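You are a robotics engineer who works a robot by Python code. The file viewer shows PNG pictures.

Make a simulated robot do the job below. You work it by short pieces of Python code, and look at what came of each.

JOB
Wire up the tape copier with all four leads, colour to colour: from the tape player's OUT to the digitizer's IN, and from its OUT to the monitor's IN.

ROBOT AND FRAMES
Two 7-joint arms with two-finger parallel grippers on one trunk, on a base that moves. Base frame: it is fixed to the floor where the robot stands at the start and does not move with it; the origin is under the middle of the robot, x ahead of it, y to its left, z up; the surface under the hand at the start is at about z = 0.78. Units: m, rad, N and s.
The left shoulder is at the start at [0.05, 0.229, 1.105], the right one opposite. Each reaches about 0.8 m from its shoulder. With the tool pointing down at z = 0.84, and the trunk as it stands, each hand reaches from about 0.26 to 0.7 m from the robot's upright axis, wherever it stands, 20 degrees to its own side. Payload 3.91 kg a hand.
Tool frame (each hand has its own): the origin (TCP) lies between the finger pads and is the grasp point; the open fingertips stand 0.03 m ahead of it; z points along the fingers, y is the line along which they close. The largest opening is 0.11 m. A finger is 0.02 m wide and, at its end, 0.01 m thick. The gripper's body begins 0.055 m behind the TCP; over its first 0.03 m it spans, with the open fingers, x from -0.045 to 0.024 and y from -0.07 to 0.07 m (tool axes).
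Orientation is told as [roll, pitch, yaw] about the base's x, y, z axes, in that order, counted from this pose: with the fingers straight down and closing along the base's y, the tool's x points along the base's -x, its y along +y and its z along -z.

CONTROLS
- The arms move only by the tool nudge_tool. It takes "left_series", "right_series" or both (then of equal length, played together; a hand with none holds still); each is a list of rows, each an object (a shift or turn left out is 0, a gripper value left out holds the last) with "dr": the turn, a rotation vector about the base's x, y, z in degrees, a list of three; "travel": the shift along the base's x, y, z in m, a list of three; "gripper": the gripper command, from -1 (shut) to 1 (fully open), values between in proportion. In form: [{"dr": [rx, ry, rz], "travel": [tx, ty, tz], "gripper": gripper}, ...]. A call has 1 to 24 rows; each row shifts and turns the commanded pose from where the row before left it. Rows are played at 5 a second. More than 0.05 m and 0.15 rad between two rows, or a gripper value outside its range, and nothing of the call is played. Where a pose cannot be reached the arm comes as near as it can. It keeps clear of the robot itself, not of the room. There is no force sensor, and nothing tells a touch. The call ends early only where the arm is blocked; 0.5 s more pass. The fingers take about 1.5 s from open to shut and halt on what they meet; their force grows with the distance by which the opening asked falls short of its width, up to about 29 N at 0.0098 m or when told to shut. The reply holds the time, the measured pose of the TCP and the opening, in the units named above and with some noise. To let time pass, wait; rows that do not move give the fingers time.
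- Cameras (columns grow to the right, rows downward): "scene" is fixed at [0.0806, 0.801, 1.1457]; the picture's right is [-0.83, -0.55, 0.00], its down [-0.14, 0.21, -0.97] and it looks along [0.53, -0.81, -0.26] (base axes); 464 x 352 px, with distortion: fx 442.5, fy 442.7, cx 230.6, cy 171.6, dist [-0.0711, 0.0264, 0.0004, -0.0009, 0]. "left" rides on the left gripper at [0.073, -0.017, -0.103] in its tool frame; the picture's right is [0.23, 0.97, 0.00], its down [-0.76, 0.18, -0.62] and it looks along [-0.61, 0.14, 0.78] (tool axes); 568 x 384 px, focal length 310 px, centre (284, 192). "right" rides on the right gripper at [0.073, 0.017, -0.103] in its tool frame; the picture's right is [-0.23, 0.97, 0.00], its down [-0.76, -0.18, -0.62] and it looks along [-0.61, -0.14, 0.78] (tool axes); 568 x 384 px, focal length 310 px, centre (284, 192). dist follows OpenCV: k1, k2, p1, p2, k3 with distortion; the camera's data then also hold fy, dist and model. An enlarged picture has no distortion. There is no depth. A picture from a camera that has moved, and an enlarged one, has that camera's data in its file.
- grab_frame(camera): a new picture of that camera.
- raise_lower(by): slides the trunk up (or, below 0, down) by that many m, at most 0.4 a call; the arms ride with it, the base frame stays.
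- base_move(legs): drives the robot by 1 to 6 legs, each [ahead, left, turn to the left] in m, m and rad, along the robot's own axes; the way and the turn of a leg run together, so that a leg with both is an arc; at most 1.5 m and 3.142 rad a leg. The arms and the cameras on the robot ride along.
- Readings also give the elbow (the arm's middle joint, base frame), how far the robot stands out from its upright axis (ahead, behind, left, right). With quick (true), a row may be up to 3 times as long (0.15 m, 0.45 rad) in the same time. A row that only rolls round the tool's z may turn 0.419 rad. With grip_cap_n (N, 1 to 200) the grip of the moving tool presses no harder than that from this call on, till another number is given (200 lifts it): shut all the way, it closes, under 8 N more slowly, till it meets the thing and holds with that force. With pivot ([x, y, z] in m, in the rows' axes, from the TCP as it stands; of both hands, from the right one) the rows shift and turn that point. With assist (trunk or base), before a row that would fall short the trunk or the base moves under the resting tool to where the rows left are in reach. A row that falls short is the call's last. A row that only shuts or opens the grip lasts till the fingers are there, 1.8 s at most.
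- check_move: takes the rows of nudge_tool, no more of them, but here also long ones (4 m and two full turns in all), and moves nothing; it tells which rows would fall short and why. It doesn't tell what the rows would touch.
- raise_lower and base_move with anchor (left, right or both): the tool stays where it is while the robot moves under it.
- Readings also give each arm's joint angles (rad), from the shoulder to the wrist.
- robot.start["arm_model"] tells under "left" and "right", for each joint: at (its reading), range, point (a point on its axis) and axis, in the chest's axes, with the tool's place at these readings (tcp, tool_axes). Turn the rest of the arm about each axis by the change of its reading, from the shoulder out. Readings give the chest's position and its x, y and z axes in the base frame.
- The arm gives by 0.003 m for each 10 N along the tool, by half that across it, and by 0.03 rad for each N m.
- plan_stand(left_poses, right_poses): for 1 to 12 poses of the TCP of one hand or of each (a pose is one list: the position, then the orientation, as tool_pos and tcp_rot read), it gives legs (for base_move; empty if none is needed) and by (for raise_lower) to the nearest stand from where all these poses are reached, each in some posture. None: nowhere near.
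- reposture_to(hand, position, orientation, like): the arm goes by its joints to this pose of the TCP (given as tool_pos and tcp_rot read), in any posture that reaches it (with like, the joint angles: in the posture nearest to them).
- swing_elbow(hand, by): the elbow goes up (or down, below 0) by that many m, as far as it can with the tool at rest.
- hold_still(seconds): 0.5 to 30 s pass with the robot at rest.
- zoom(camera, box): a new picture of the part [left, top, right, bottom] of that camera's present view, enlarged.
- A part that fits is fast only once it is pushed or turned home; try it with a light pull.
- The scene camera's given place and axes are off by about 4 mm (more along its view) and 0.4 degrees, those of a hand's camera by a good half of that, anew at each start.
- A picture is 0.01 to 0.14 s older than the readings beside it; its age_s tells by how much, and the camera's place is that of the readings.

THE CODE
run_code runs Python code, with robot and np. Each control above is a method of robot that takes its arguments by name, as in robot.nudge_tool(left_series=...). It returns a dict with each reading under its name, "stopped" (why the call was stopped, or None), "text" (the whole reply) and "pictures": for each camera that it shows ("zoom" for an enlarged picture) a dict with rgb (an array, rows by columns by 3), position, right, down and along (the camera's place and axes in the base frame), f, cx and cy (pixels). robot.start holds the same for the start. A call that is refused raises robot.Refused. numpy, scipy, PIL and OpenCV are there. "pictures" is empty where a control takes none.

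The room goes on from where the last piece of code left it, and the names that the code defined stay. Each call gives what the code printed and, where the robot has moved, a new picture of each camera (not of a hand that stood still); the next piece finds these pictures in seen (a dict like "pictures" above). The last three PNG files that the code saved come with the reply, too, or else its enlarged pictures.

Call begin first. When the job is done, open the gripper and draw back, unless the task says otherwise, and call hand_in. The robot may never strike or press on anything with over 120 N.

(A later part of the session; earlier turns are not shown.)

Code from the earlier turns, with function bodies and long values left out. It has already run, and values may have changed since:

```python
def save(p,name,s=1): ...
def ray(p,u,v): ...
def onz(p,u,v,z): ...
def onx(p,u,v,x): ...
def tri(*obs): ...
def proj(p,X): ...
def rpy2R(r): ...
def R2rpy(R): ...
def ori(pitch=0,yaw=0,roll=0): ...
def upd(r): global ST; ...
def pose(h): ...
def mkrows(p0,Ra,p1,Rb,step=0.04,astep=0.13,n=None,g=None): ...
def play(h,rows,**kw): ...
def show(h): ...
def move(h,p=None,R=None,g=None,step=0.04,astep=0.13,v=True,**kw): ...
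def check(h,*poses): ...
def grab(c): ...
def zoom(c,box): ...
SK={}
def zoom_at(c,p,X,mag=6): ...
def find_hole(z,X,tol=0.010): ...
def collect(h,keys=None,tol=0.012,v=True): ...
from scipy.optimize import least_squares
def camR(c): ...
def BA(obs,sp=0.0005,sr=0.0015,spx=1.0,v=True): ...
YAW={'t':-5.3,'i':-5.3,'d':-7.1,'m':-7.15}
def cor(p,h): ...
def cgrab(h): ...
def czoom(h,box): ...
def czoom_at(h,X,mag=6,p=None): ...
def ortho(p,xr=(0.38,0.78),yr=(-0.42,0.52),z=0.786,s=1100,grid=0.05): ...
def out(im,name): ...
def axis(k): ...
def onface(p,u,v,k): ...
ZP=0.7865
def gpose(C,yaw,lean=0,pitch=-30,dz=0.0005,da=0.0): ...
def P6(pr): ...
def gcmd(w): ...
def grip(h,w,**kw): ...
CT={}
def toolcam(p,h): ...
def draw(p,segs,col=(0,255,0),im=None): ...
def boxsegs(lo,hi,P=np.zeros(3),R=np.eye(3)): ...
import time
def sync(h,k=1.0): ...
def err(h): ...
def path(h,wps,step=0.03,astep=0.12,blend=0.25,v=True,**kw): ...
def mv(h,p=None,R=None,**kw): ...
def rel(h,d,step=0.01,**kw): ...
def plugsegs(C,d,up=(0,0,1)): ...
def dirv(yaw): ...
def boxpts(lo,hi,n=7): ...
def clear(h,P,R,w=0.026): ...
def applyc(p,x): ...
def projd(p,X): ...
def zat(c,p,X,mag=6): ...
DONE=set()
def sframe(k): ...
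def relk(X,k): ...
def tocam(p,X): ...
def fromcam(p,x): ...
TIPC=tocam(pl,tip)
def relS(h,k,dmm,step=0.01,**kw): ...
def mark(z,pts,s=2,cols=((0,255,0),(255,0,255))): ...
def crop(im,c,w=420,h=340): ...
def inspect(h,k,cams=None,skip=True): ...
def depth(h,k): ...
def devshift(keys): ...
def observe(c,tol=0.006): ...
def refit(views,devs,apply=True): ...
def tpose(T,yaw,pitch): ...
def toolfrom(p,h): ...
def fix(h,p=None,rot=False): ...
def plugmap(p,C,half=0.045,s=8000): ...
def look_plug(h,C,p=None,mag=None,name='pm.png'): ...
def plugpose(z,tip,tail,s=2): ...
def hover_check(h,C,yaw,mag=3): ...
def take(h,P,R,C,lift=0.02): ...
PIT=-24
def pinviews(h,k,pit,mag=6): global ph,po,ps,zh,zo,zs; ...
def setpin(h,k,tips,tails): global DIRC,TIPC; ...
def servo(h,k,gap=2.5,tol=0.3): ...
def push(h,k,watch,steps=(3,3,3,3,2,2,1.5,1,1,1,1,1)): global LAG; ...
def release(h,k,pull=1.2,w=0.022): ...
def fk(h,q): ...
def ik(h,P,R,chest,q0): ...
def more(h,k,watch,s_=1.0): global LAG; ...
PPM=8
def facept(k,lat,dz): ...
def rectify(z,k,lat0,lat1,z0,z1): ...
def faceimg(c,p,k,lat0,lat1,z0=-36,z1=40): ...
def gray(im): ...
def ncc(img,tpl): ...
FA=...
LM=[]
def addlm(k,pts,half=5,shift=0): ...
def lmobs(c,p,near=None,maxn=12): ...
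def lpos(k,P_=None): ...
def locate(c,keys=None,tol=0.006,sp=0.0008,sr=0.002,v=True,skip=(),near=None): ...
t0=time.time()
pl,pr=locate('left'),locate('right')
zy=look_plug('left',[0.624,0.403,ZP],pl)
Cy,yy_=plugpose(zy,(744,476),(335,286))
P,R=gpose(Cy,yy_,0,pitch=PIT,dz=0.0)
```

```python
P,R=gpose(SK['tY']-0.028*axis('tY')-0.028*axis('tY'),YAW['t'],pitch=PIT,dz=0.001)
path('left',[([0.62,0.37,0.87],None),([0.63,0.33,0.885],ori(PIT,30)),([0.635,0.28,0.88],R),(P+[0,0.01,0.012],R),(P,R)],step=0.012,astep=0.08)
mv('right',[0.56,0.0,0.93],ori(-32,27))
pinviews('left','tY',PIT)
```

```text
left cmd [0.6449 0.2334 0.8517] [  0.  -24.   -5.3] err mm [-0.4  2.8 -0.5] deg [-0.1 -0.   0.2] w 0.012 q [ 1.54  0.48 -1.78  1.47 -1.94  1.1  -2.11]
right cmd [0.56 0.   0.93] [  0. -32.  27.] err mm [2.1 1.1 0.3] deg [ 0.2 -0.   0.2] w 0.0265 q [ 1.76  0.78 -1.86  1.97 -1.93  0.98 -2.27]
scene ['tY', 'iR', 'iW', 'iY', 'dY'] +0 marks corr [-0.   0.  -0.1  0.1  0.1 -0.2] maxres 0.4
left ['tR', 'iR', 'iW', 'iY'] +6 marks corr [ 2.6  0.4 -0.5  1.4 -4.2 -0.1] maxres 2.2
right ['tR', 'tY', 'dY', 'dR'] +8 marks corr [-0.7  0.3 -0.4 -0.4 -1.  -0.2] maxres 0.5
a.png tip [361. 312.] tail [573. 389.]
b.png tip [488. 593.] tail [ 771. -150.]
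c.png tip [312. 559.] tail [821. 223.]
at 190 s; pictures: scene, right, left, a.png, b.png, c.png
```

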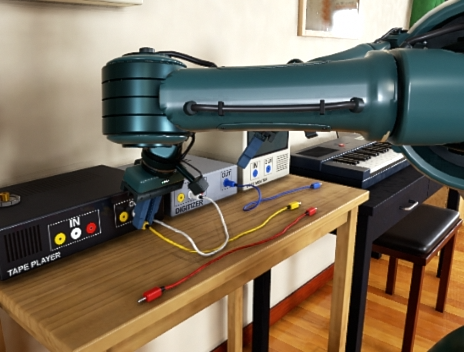

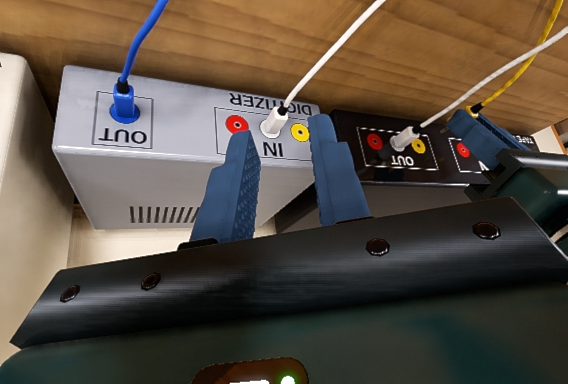

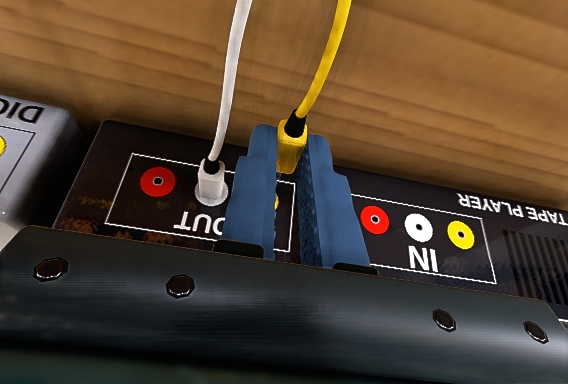

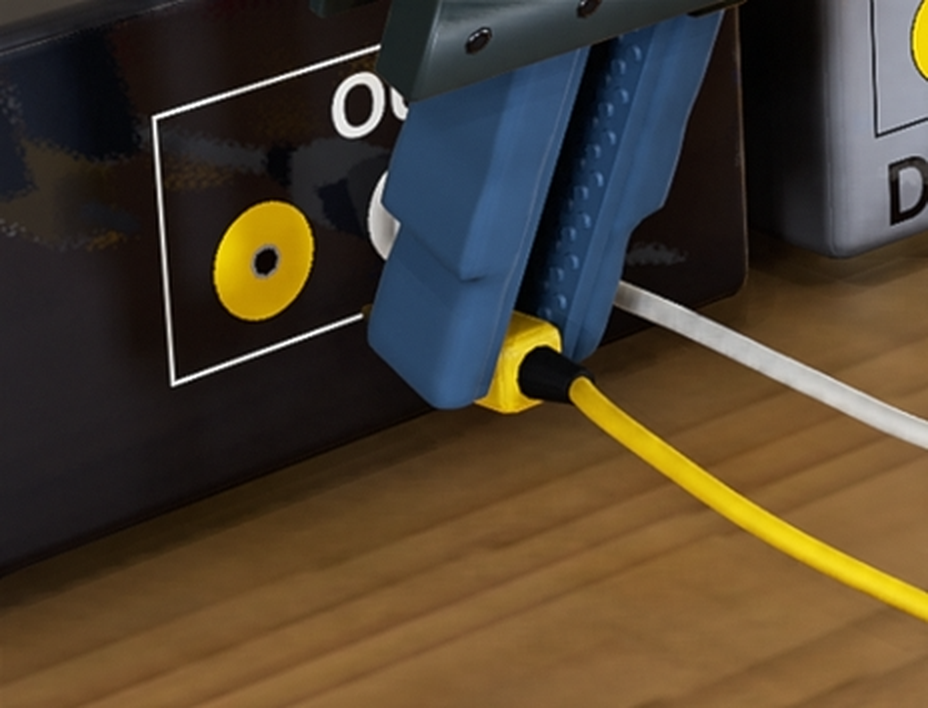

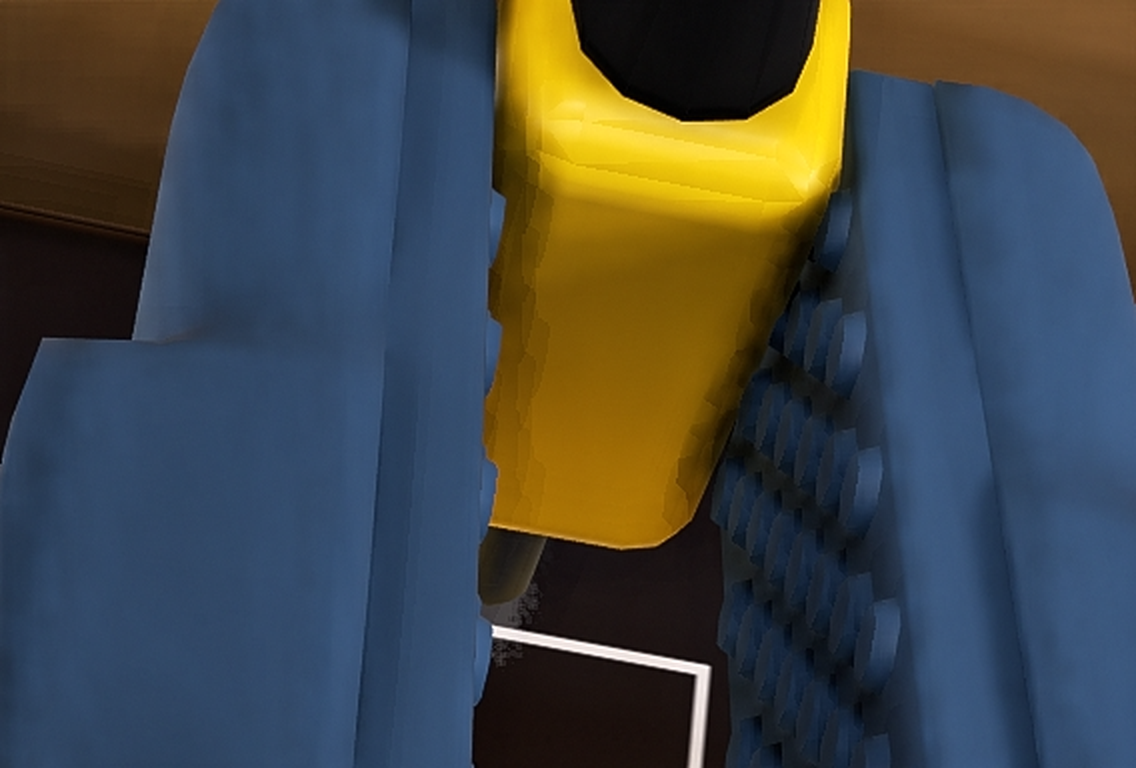

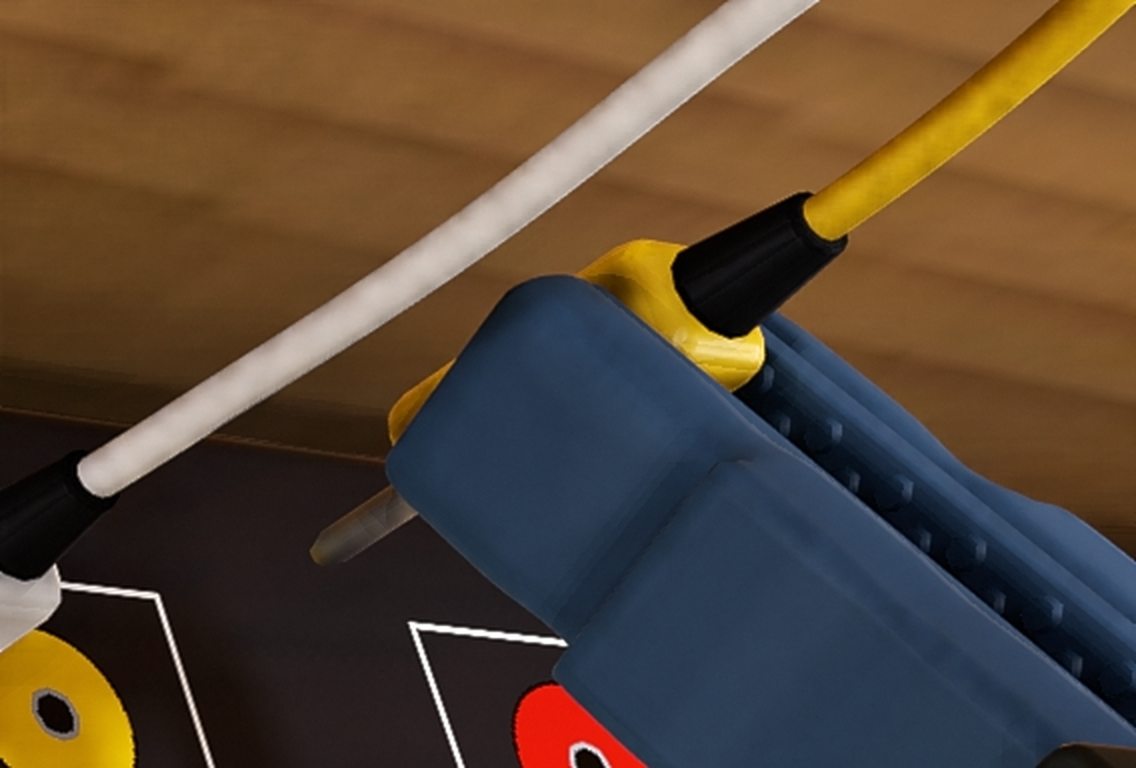

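```python
setpin('left','tY',dict(s=(363,313),h=(497,584),o=(317,557)),dict(s=(580,388),o=(823,218)))
servo('left','tY',tol=0.45)
```

```text
tip [-29.66   3.77  -0.62] [0.11 0.19 0.18] tail [-81.76   2.84  -0.4 ] [0.04 0.04] len 0.0521 yaw,up 1.02 -0.24
tip in tool [-0.0246  0.0001  0.0421]
[-7.95 -1.52  1.15]
[-1.96  0.2  -0.11]
left ['tR', 'iR', 'iW', 'iY'] +5 marks corr [-0.7  0.2 -0.6 -0.1 -1.8  0.8] maxres 1.3
tip rel tY [-1.96  0.2  -0.11]
at 192 s; pictures: scene, left, insp.png
```

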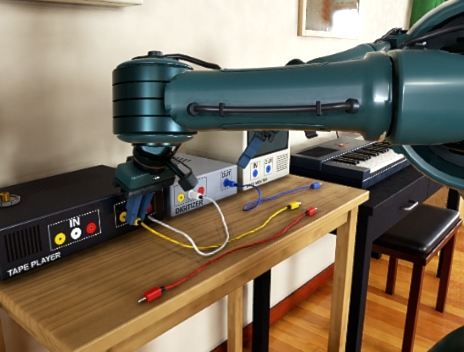

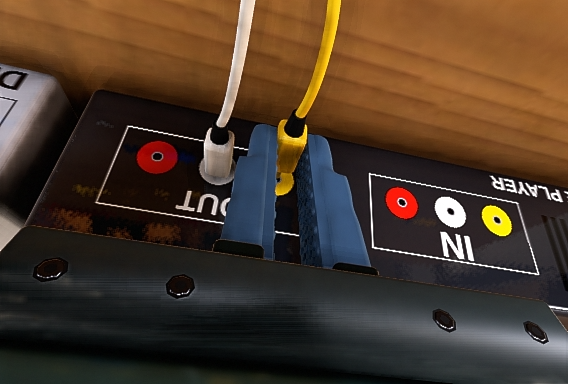

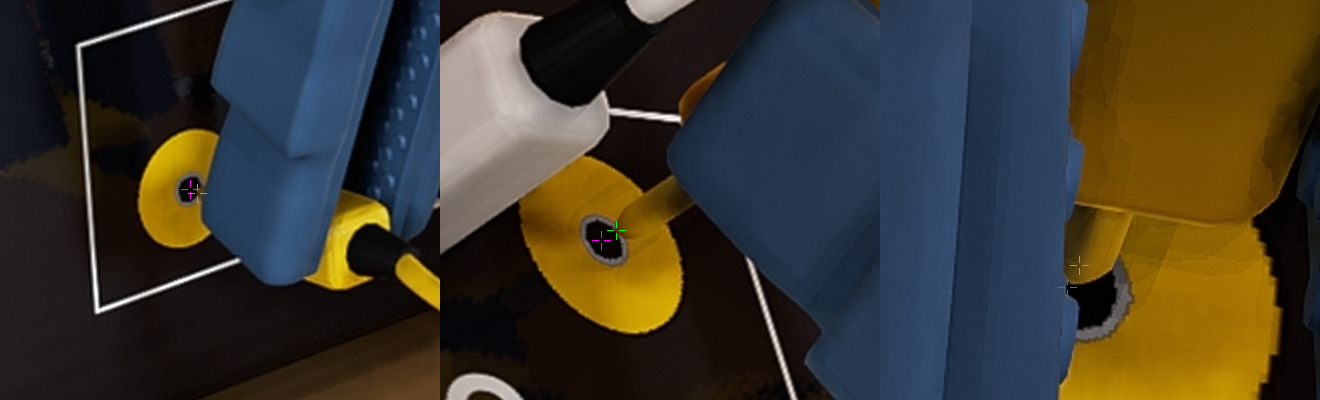

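```python
push('left','tY',['iR','iY'],steps=(4,3,3,2,2,1.5,1.5,1,1,1,1,1))
```

```text
cmd 2.0 [ 1.74 -0.14  0.64] lag 0.3 dev 0.0
cmd 5.0 [ 4.62  0.34 -0.41] lag 0.4 dev 0.1
cmd 8.0 [ 7.28  0.37 -0.4 ] lag 0.8 dev 0.0
cmd 10.0 [ 8.86  0.37 -0.42] lag 1.2 dev 0.0
cmd 12.0 [ 9.98  0.39 -0.44] lag 2.1 dev 0.0
cmd 13.5 [10.51  0.37 -0.45] lag 3.0 dev 0.1
cmd 15.0 [12.51  0.4  -0.45] lag 2.5 dev 0.0
cmd 16.0 [13.7   0.42 -0.46] lag 2.3 dev 0.0
cmd 17.0 [14.46  0.42 -0.5 ] lag 2.6 dev 0.1
cmd 18.0 [14.57  0.42 -0.5 ] lag 3.5 dev 0.1
left ['tR', 'iR', 'iW', 'iY'] +5 marks corr [ 0.5 -0.3 -0.1 -0.2 -2.4 -0.2] maxres 1.8
tip rel tY [14.57  0.42 -0.5 ]
at 198 s; pictures: scene, left, insp.png
```

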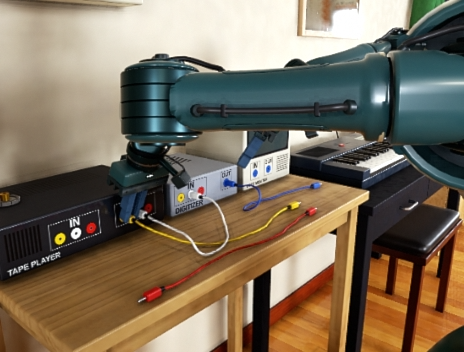

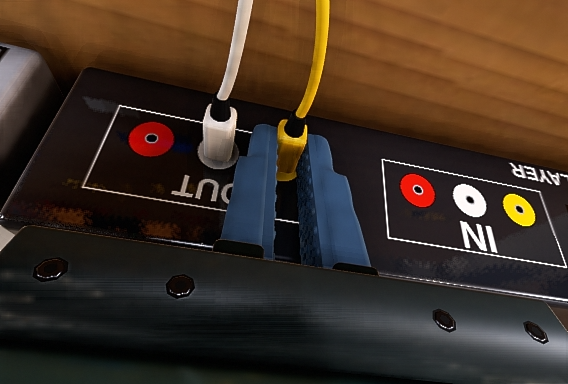

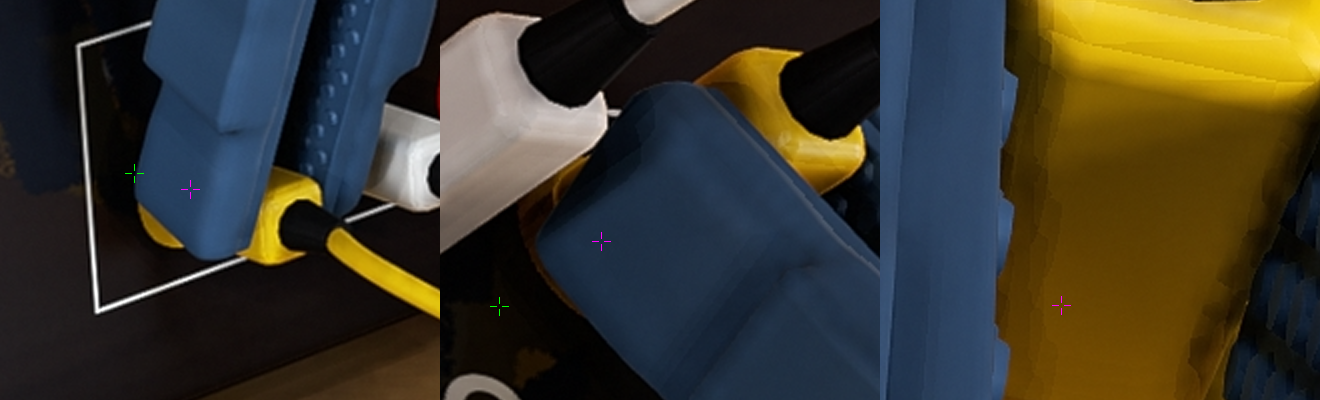

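```python
more('left','tY',['iR'])
release('left','tY',w=0.020)
path('left',[([0.62,0.25,0.95],None),([0.46,0.28,1.03],ori(-3,0))])
mv('right',[0.47,-0.10,0.96],ori(0,0))
pl,pr=locate('left'),locate('right')
out(np.vstack([ortho(pl),ortho(pr)]),'map.png')
```

```text
[14.58  0.43 -0.51] lag 4.5 {'iR': [0.1, -0.0]}
after light pull [14.6   0.42 -0.42]
left width 0.0147
left width 0.02
left cmd [0.6791 0.2284 0.8862] [ -0.  -24.   -5.2] err mm [-0.6  1.5  3.6] deg [ 0.1  0.1 -0.1] w 0.02 q [ 1.58  0.4  -1.74  1.31 -1.84  1.14 -2.24]
left cmd [0.46 0.28 1.03] [ 0. -3.  0.] err mm [-1.8  0.5 -0.4] deg [ 0.2 -0.1 -0.2] w 0.02 q [ 1.9   0.78 -1.57  1.99 -1.32  1.66 -1.92]
right cmd [ 0.47 -0.1   0.96] [0. 0. 0.] err mm [ 0.1  0.8 -0.5] deg [ 0.1  0.2 -0.1] w 0.0265 q [ 1.92  0.94 -1.85  2.   -1.38  1.49 -2.12]
left ['tR', 'iW', 'iY', 'dY'] +8 marks corr [ 0.  -0.6 -0.5  1.6 -1.3 -0.5] maxres 1.1
right no landmarks
at 206 s; pictures: scene, right, left, a.png, map.png
```

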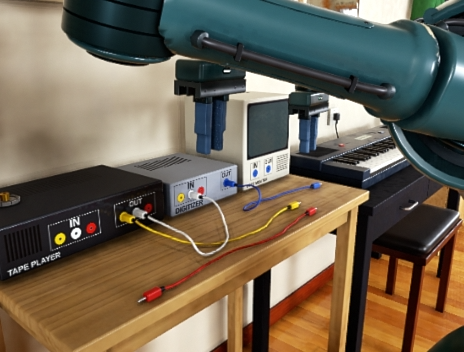

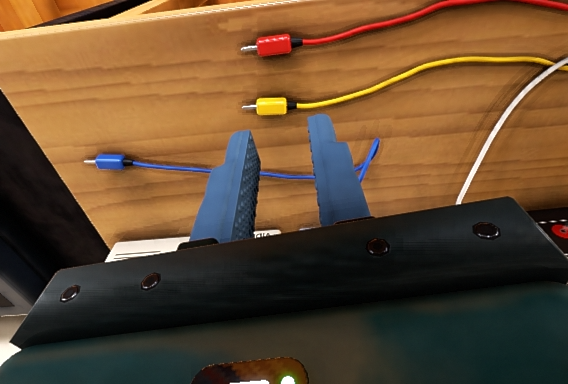

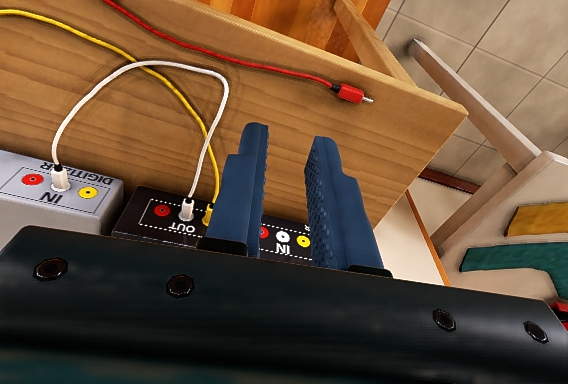

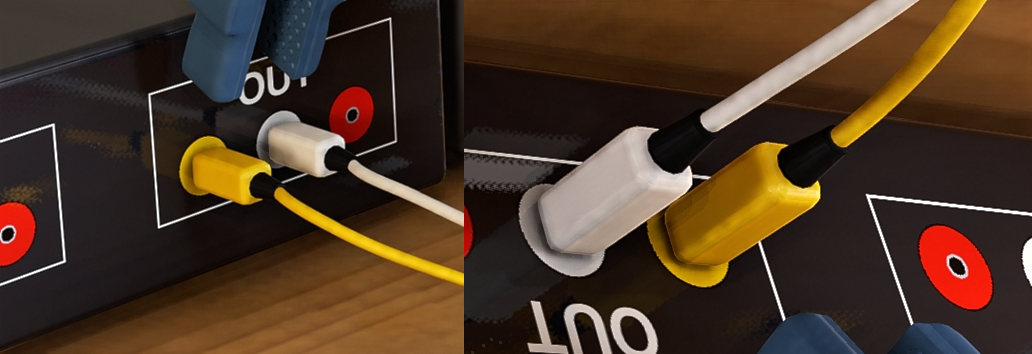

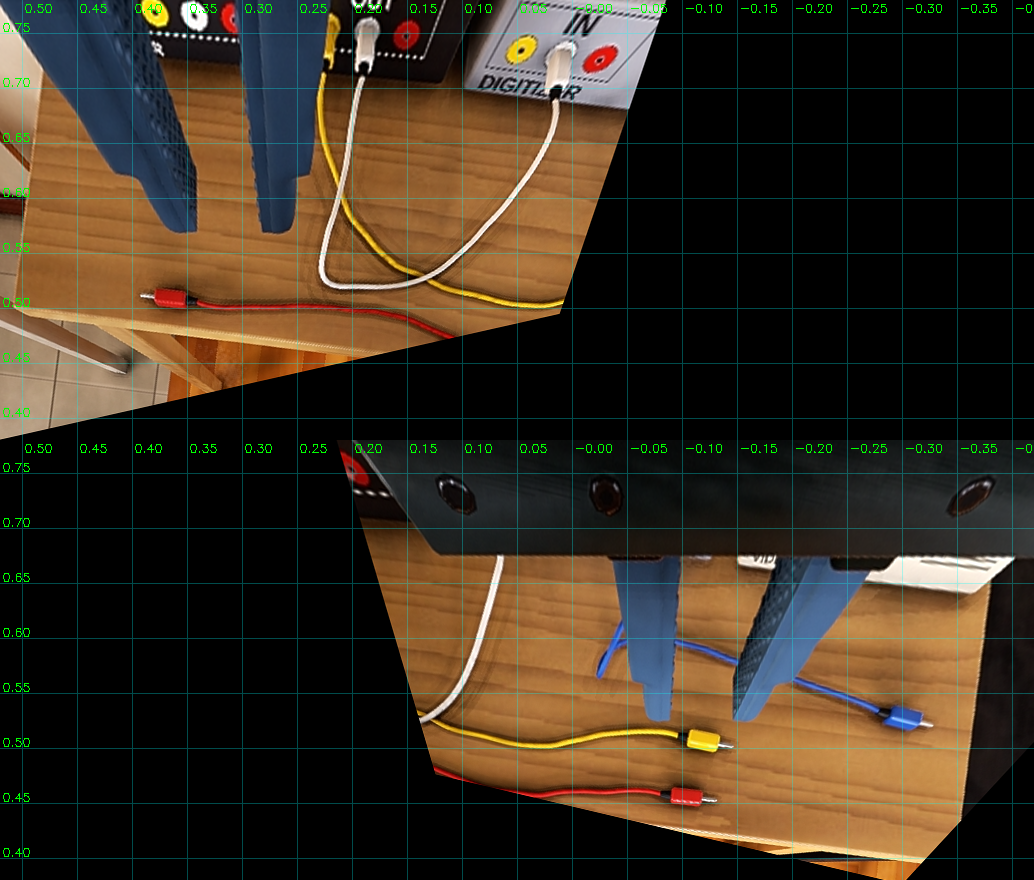

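```python
zy=look_plug('right',[0.507,-0.118,ZP],pr,name='a.png')
zrr=look_plug('right',[0.457,-0.104,ZP],pr,name='b.png')
zrl=look_plug('left',[0.509,0.368,ZP],pl,mag=6,name='c.png')
```

```text
at 206 s; pictures: a.png, b.png, c.png
```

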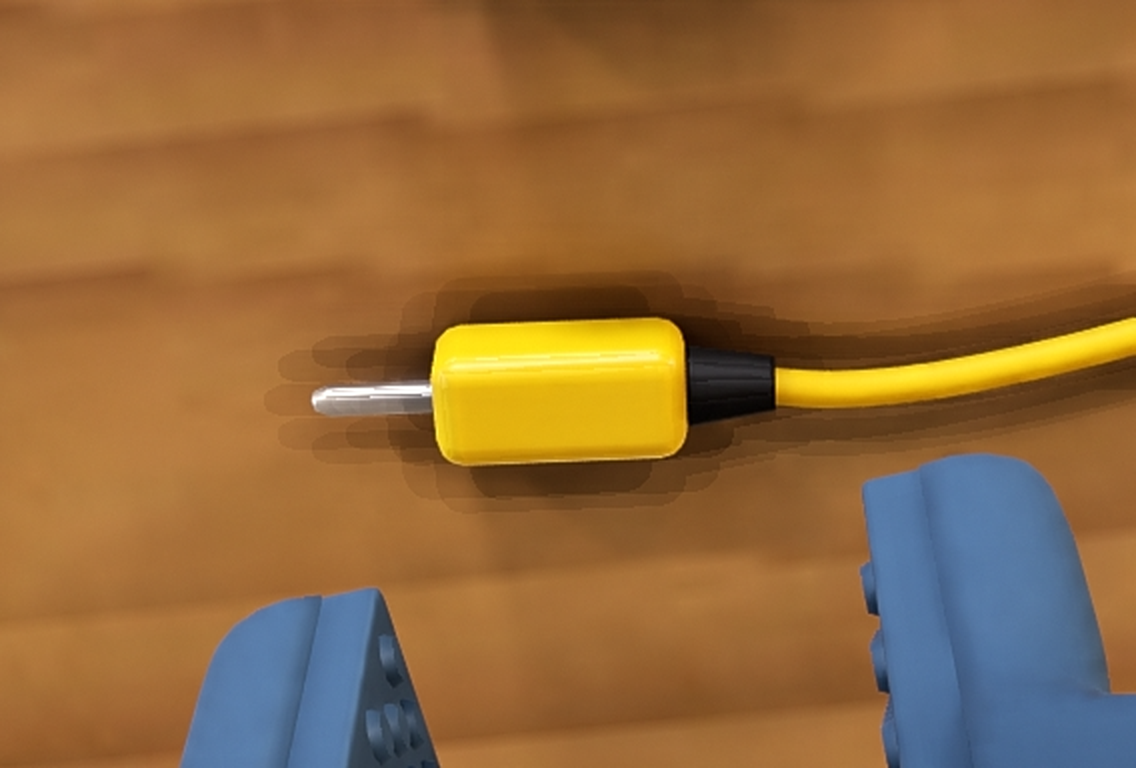

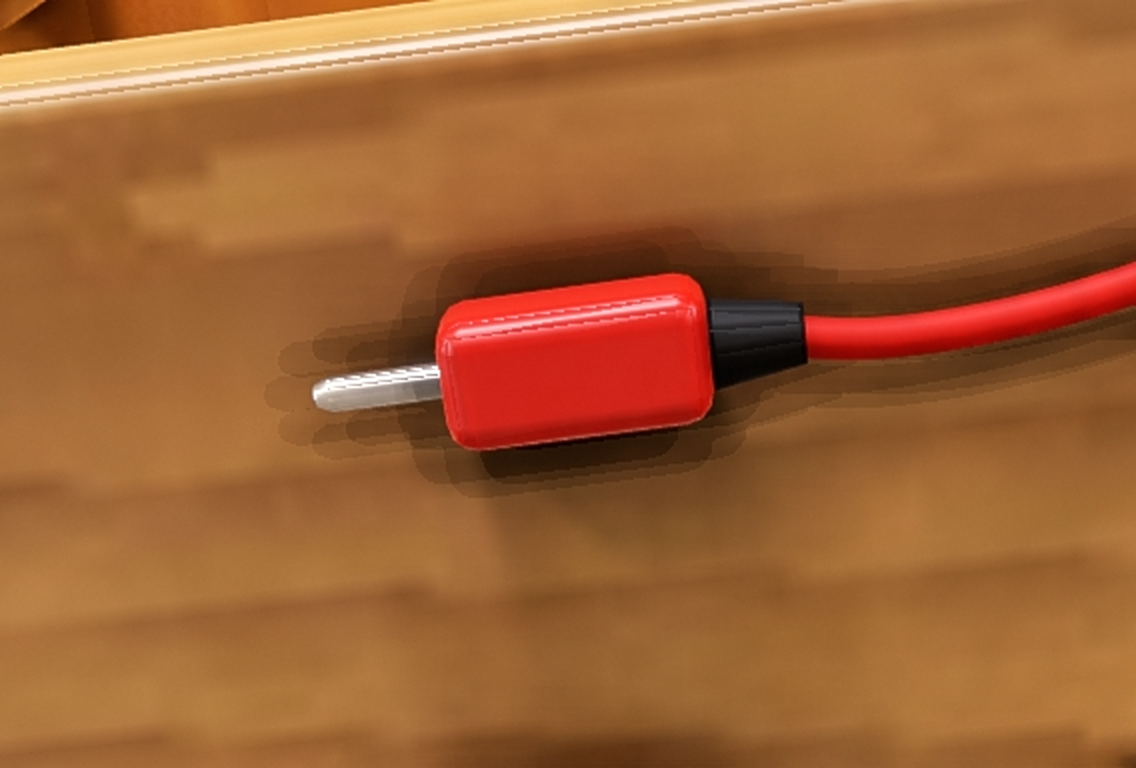

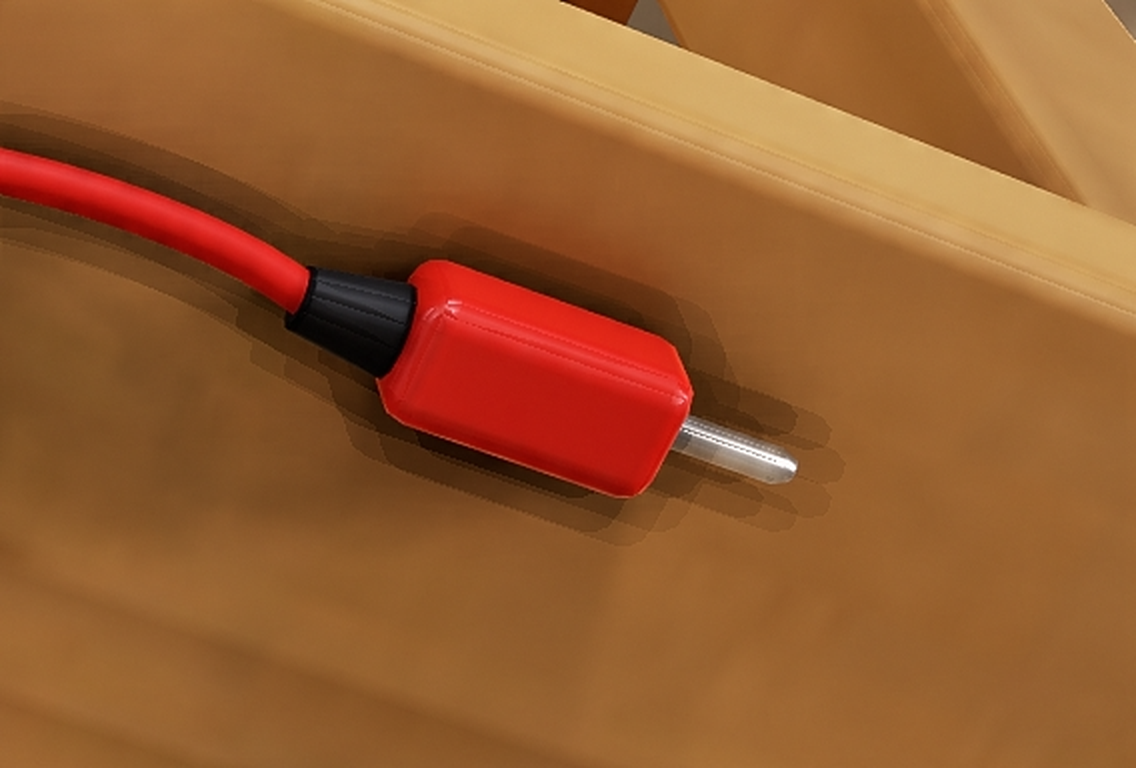

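```python
Cy,yy_=plugpose(zy,(312,402),(775,384))
Crr,yrr=plugpose(zrr,(313,396),(804,333))
Crl,yrl=plugpose(zrl,(795,472),(300,298))
fix('right',pr)
P,R=gpose(Cy,yy_,0,pitch=PIT,dz=0.0)
print(clear('right',P,R,0.026))
path('right',[([0.50,-0.11,0.93],ori(-15,-50)),(P+[0,0,0.08],R),(P+[0,0,0.022],R)],step=0.02)
z=hover_check('right',Cy,yy_)
```

```text
C [ 0.5069 -0.1188  0.7865] yaw -101.0 len 0.0517
C [ 0.4558 -0.1035  0.7865] yaw -96.5 len 0.0515
C [0.5086 0.3645 0.7865] yaw 83.6 len 0.0517
fix mm [-0.4  0.8 -2. ] deg [ 0.08  0.15 -0.12]
{'body': (74.9, 'table'), 'wrist': (93.8, 'table'), 'cam': (76.2, 'table'), 'fing': (2.9, 'table')}
right cmd [ 0.5092 -0.1069  0.8359] [   0.  -24. -101.] err mm [0.9 0.6 3.3] deg [-0.1  0.1  0.2] w 0.0265 q [ 1.71  0.59 -2.06  1.7  -1.63  1.55 -0.28]
right ['mO'] +0 marks corr [-0.8  1.4  0.7 -1.5 -1.9  1.3] maxres 0.1
fix mm [-0.6 -0.8  3. ] deg [-0.11  0.02 -0.12]
at 210 s; pictures: scene, right, a.png
```

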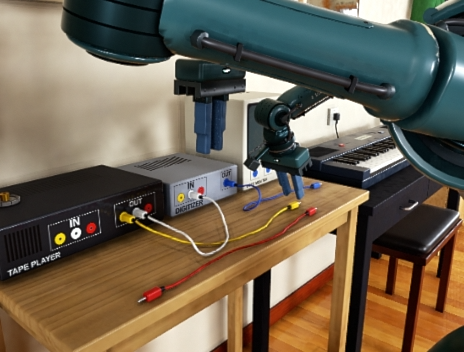

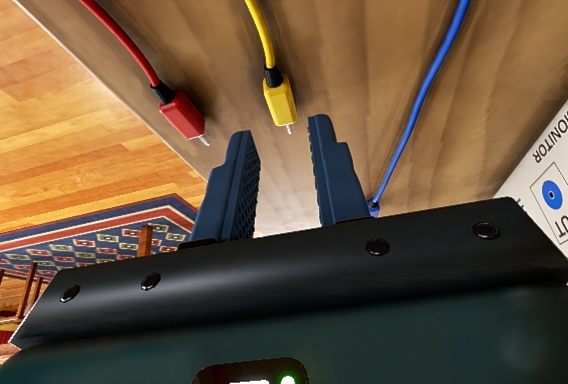

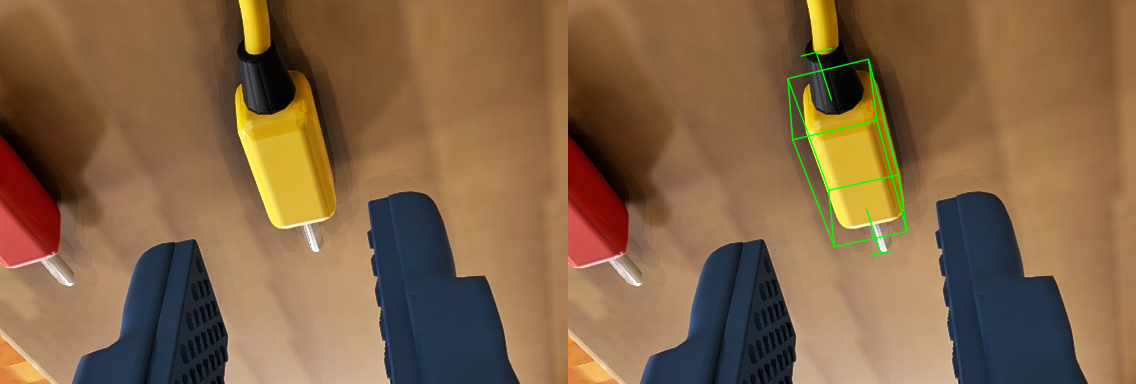

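```python
take('right',P+0.0008*R[:,1],R,Cy)
```

```text
right cmd [ 0.51   -0.107   0.8139] [   0.  -24. -101.] err mm [ 1.   0.3 -3.5] deg [0.1 0.1 0.1] w 0.0268 q [ 1.65  0.56 -2.08  1.66 -1.66  1.51 -0.28]
right width 0.0175
right width 0.0119
right cmd [ 0.51   -0.107   0.8339] [   0.  -24. -101.] err mm [ 0.7  0.5 -3.2] deg [-0.1 -0.  -0.2] w 0.0119 q [ 1.68  0.58 -2.06  1.68 -1.64  1.54 -0.28]
at 214 s; pictures: scene, right, a.png, b.png
```

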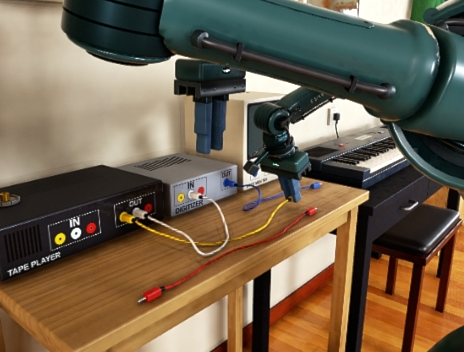

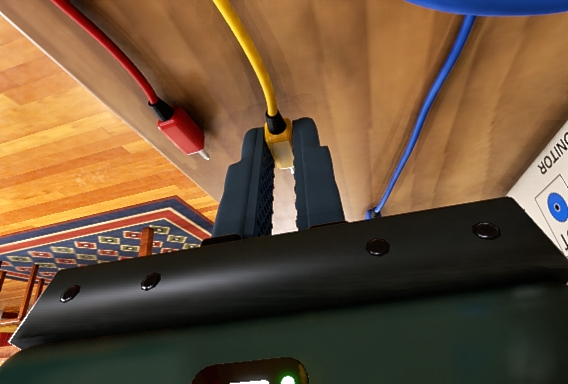

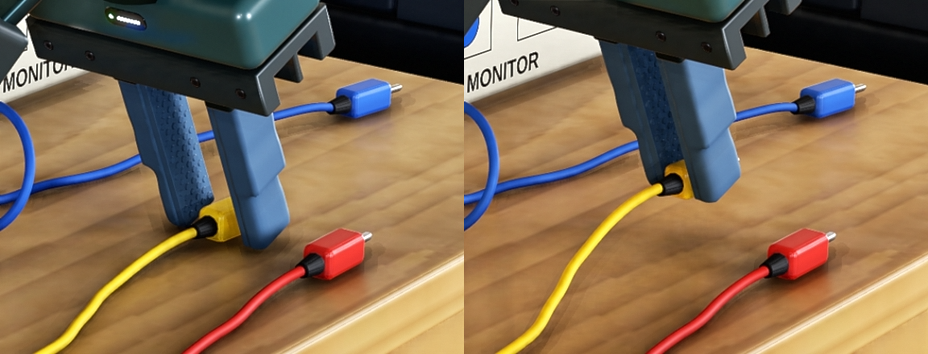

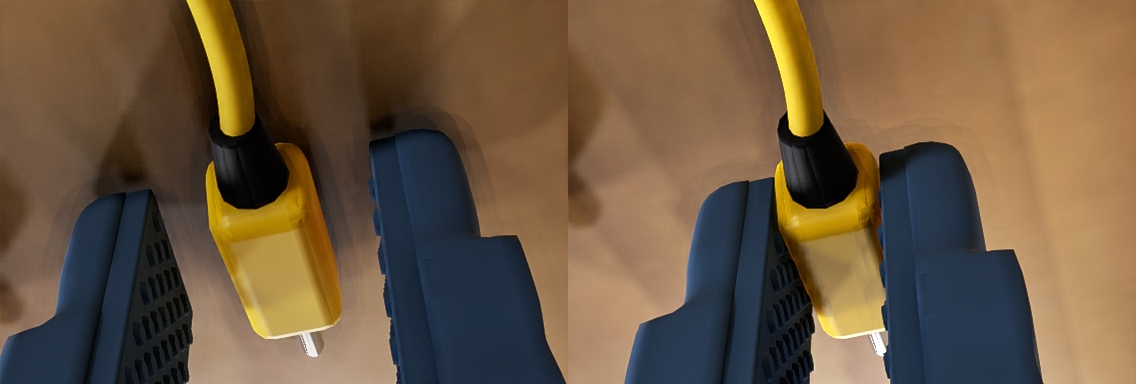

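```python
P,R=gpose(SK['dY']-0.028*axis('dY')-0.022*axis('dY'),YAW['d'],pitch=PIT,dz=0.001)
path('right',[([0.515,-0.09,0.89],None),([0.56,-0.03,0.93],ori(PIT,-55)),([0.61,0.03,0.925],ori(PIT,-15)),(P+[0,0,0.05],R),(P+[0,0,0.02],R)],step=0.012,astep=0.08)
mv('left',[0.57,0.29,0.94],ori(-32,-25))
fix('right')
zs=zat('scene',cgrab('scene'),SK['dY']-0.05*axis('dY'),3);save(zs,'a.png',1.5)
```

```text
right cmd [0.6331 0.0783 0.8719] [  0.  -24.   -6.9] err mm [ 3.1  1.6 -4.3] deg [ 0.1  0.  -0.1] w 0.0119 q [ 1.69  0.23 -1.95  1.38 -1.82  1.14 -1.75]
left cmd [0.57 0.29 0.94] [  0. -32. -25.] err mm [-4.6 -1.   2. ] deg [-0.1  0.1  0.2] w 0.02 q [ 1.64  0.91 -1.66  1.98 -1.91  1.08 -2.41]
fix mm [ 0.8  0.5 -2.4] deg [ 0.05  0.03 -0.15]
at 223 s; pictures: scene, right, left, a.png
```

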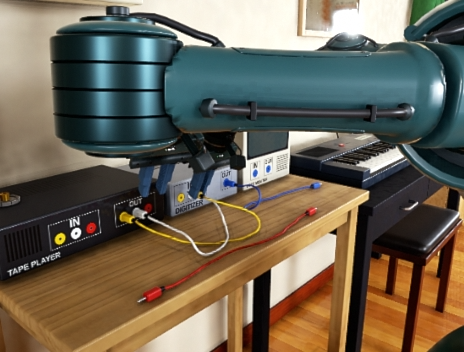

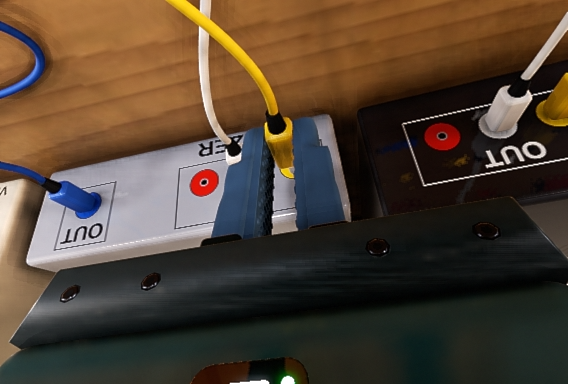

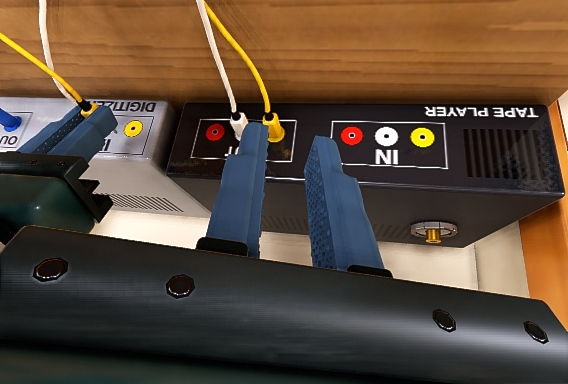

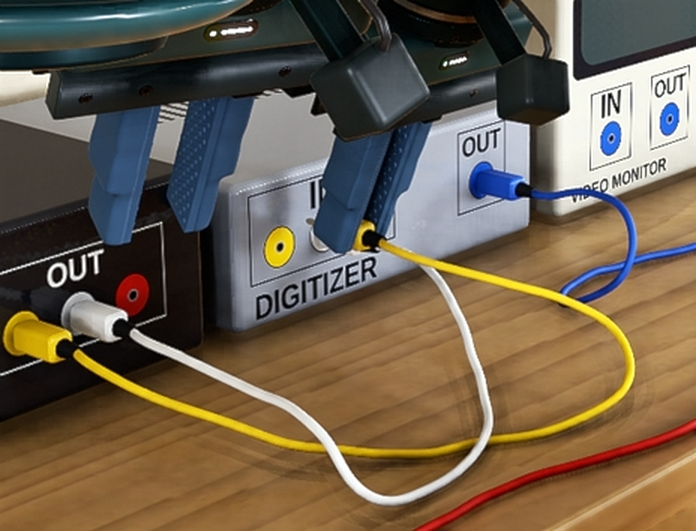

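```python
mv('right',P,R,step=0.007,blend=0)
pinviews('right','dY',PIT)
```

```text
right cmd [0.6331 0.0783 0.8519] [  0.  -24.   -6.9] err mm [ 2.3  1.1 -0.8] deg [ 0.1  0.  -0.1] w 0.0119 q [ 1.66  0.22 -1.97  1.38 -1.85  1.11 -1.73]
scene ['tR', 'iR', 'iW', 'iY', 'dY'] +0 marks corr [-0.   0.1 -0.3  0.2  0.1 -0.4] maxres 0.4
right ['tR', 'dR'] +4 marks corr [-1.6  0.5 -1.6 -0.5 -2.  -0.2] maxres 1.8
left ['tR', 'iR', 'iW', 'iY', 'dY'] +0 marks corr [-0.  -0.1  0.9  0.2 -0.9  0.8] maxres 0.4
a.png tip [360. 323.] tail [562. 385.]
b.png tip [648. 596.] tail [ 389. -130.]
c.png tip [787. 592.] tail [359. 175.]
at 224 s; pictures: scene, right, a.png, b.png, c.png
```

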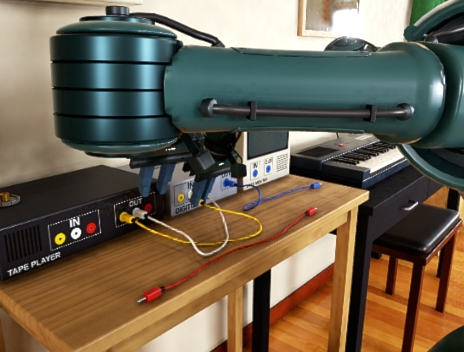

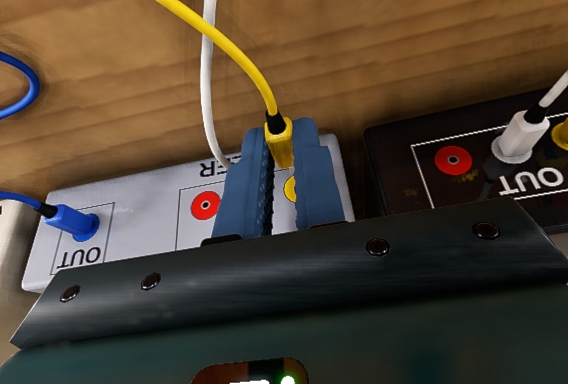

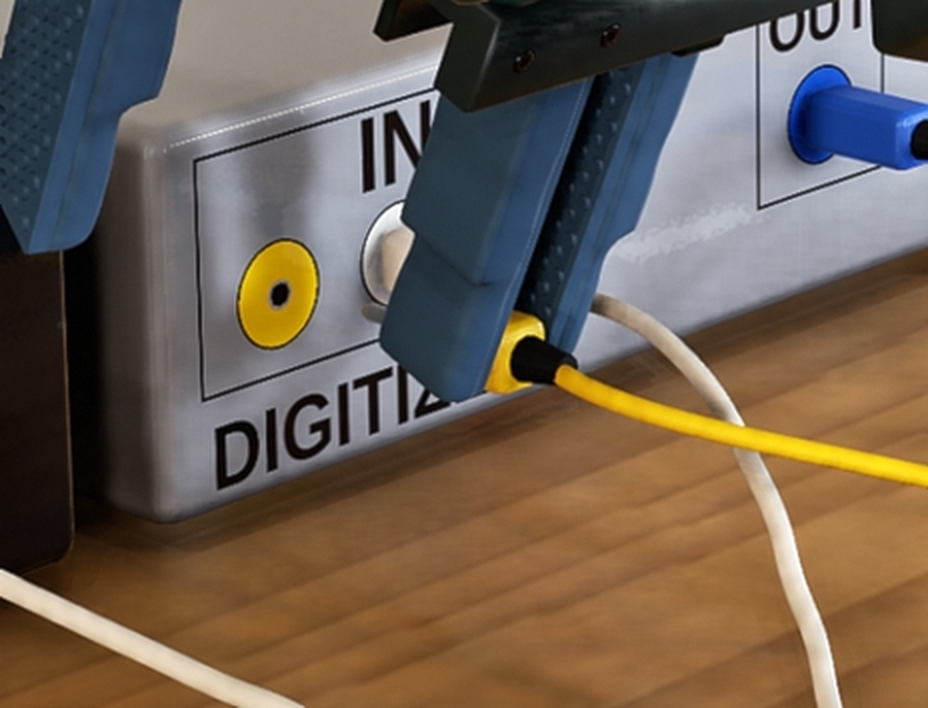

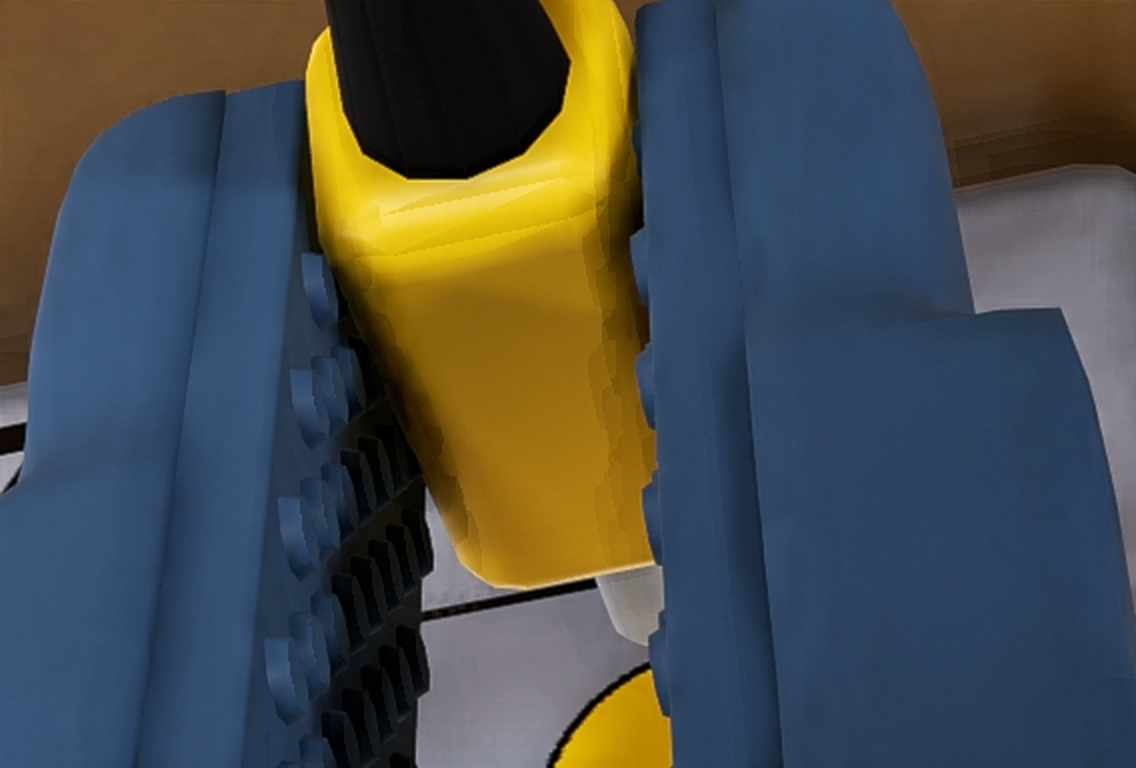

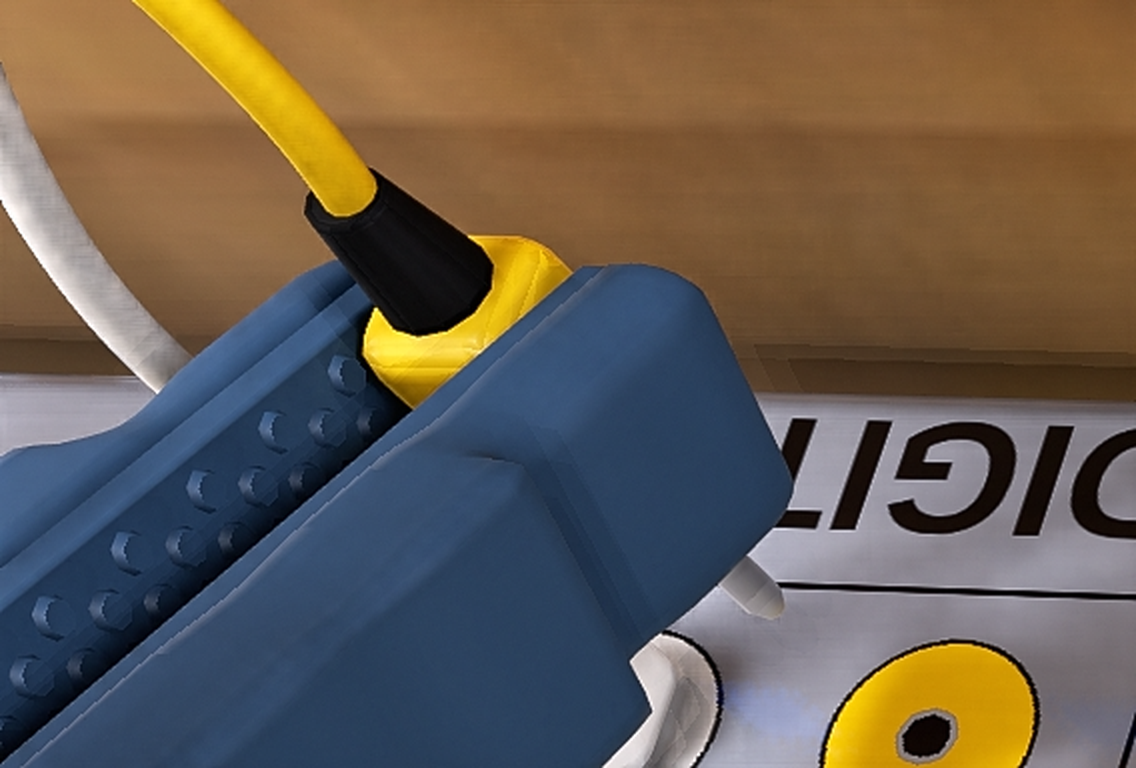

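```python
setpin('right','dY',dict(s=(362,311),h=(648,626),o=(774,608)),dict(s=(566,373),o=(342,198)))
tt=CT['right'][0]+CT['right'][1]@TIPC;fw=np.array([-np.cos(np.radians(PIT)),0,-np.sin(np.radians(PIT))])
print('plug front ahead of finger corner mm',((tt-np.array([-0.01,0,0.03]))@fw-0.014)*1000)
servo('right','dY',tol=0.45)
```

```text
tip [-22.25   0.1    1.58] [0.22 0.13 0.09] tail [-73.34  -0.6    1.26] [0.14 0.14] len 0.0511 yaw,up 0.79 0.35
tip in tool [-0.0255 -0.0001  0.04  ]
plug front ahead of finger corner mm 4.175106203514718
[-7.3   0.31  1.6 ]
[-3.1  -0.44  0.83]
[-2.12 -0.01  1.  ]
[-2.21  0.09 -1.32]
[-2.17  0.19 -0.56]
[-3.01 -0.28  0.63]
right ['tR', 'dR'] +7 marks corr [-0.2  0.1 -0.4 -0.6 -1.1  0.5] maxres 2.3
tip rel dY [-3.01 -0.28  0.63]
at 227 s; pictures: scene, right, insp.png
```

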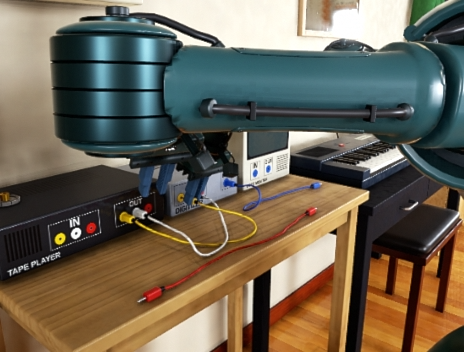

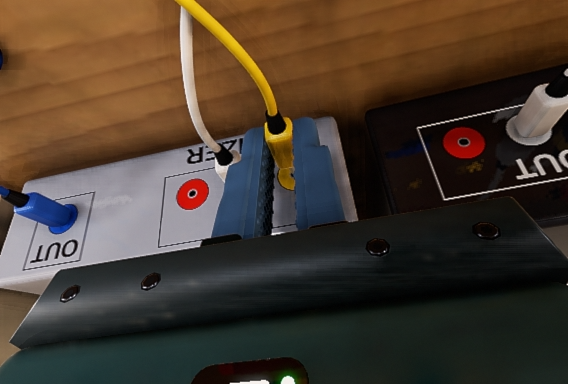

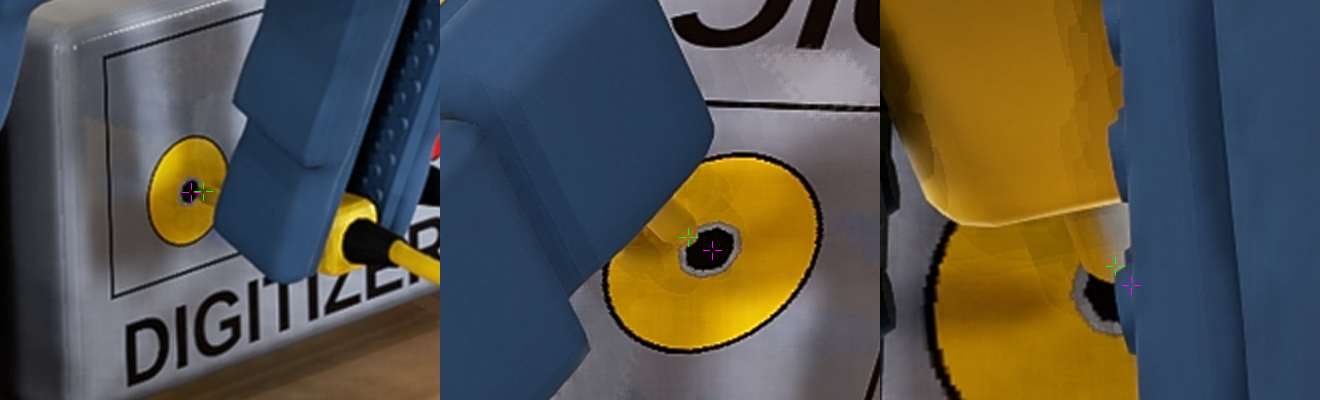

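```python
push('right','dY',['tR','dY'],steps=(3,3,3,3,2,2,1.5,1,1,1,1,1))
```

```text
cmd -0.0 [ 0.45 -0.63 -0.81] lag -0.5 dev 0.0
cmd 3.0 [ 2.75 -0.14  0.02] lag 0.2 dev 0.0
cmd 6.0 [ 4.65 -0.11  0.01] lag 1.3 dev 0.0
cmd 9.0 [ 7.28 -0.15  0.02] lag 1.7 dev 0.0
cmd 11.0 [ 7.86 -0.15  0.02] lag 3.1 dev 0.0
cmd 13.0 [ 9.02 -0.13 -0.01] lag 4.0 dev 0.0
cmd 14.5 [ 9.38 -0.14 -0.02] lag 5.1 dev 0.0
cmd 15.5 [ 9.96 -0.13 -0.02] lag 5.5 dev 0.0
cmd 16.5 [13.18 -0.13 -0.01] lag 3.3 dev 0.0
cmd 17.5 [13.49 -0.13 -0.  ] lag 4.0 dev 0.0
right ['tR', 'dR'] +6 marks corr [-1.5  0.3 -1.2 -1.1 -1.9  1.7] maxres 2.8
tip rel dY [13.49 -0.12 -0.  ]
at 233 s; pictures: scene, right, insp.png
```

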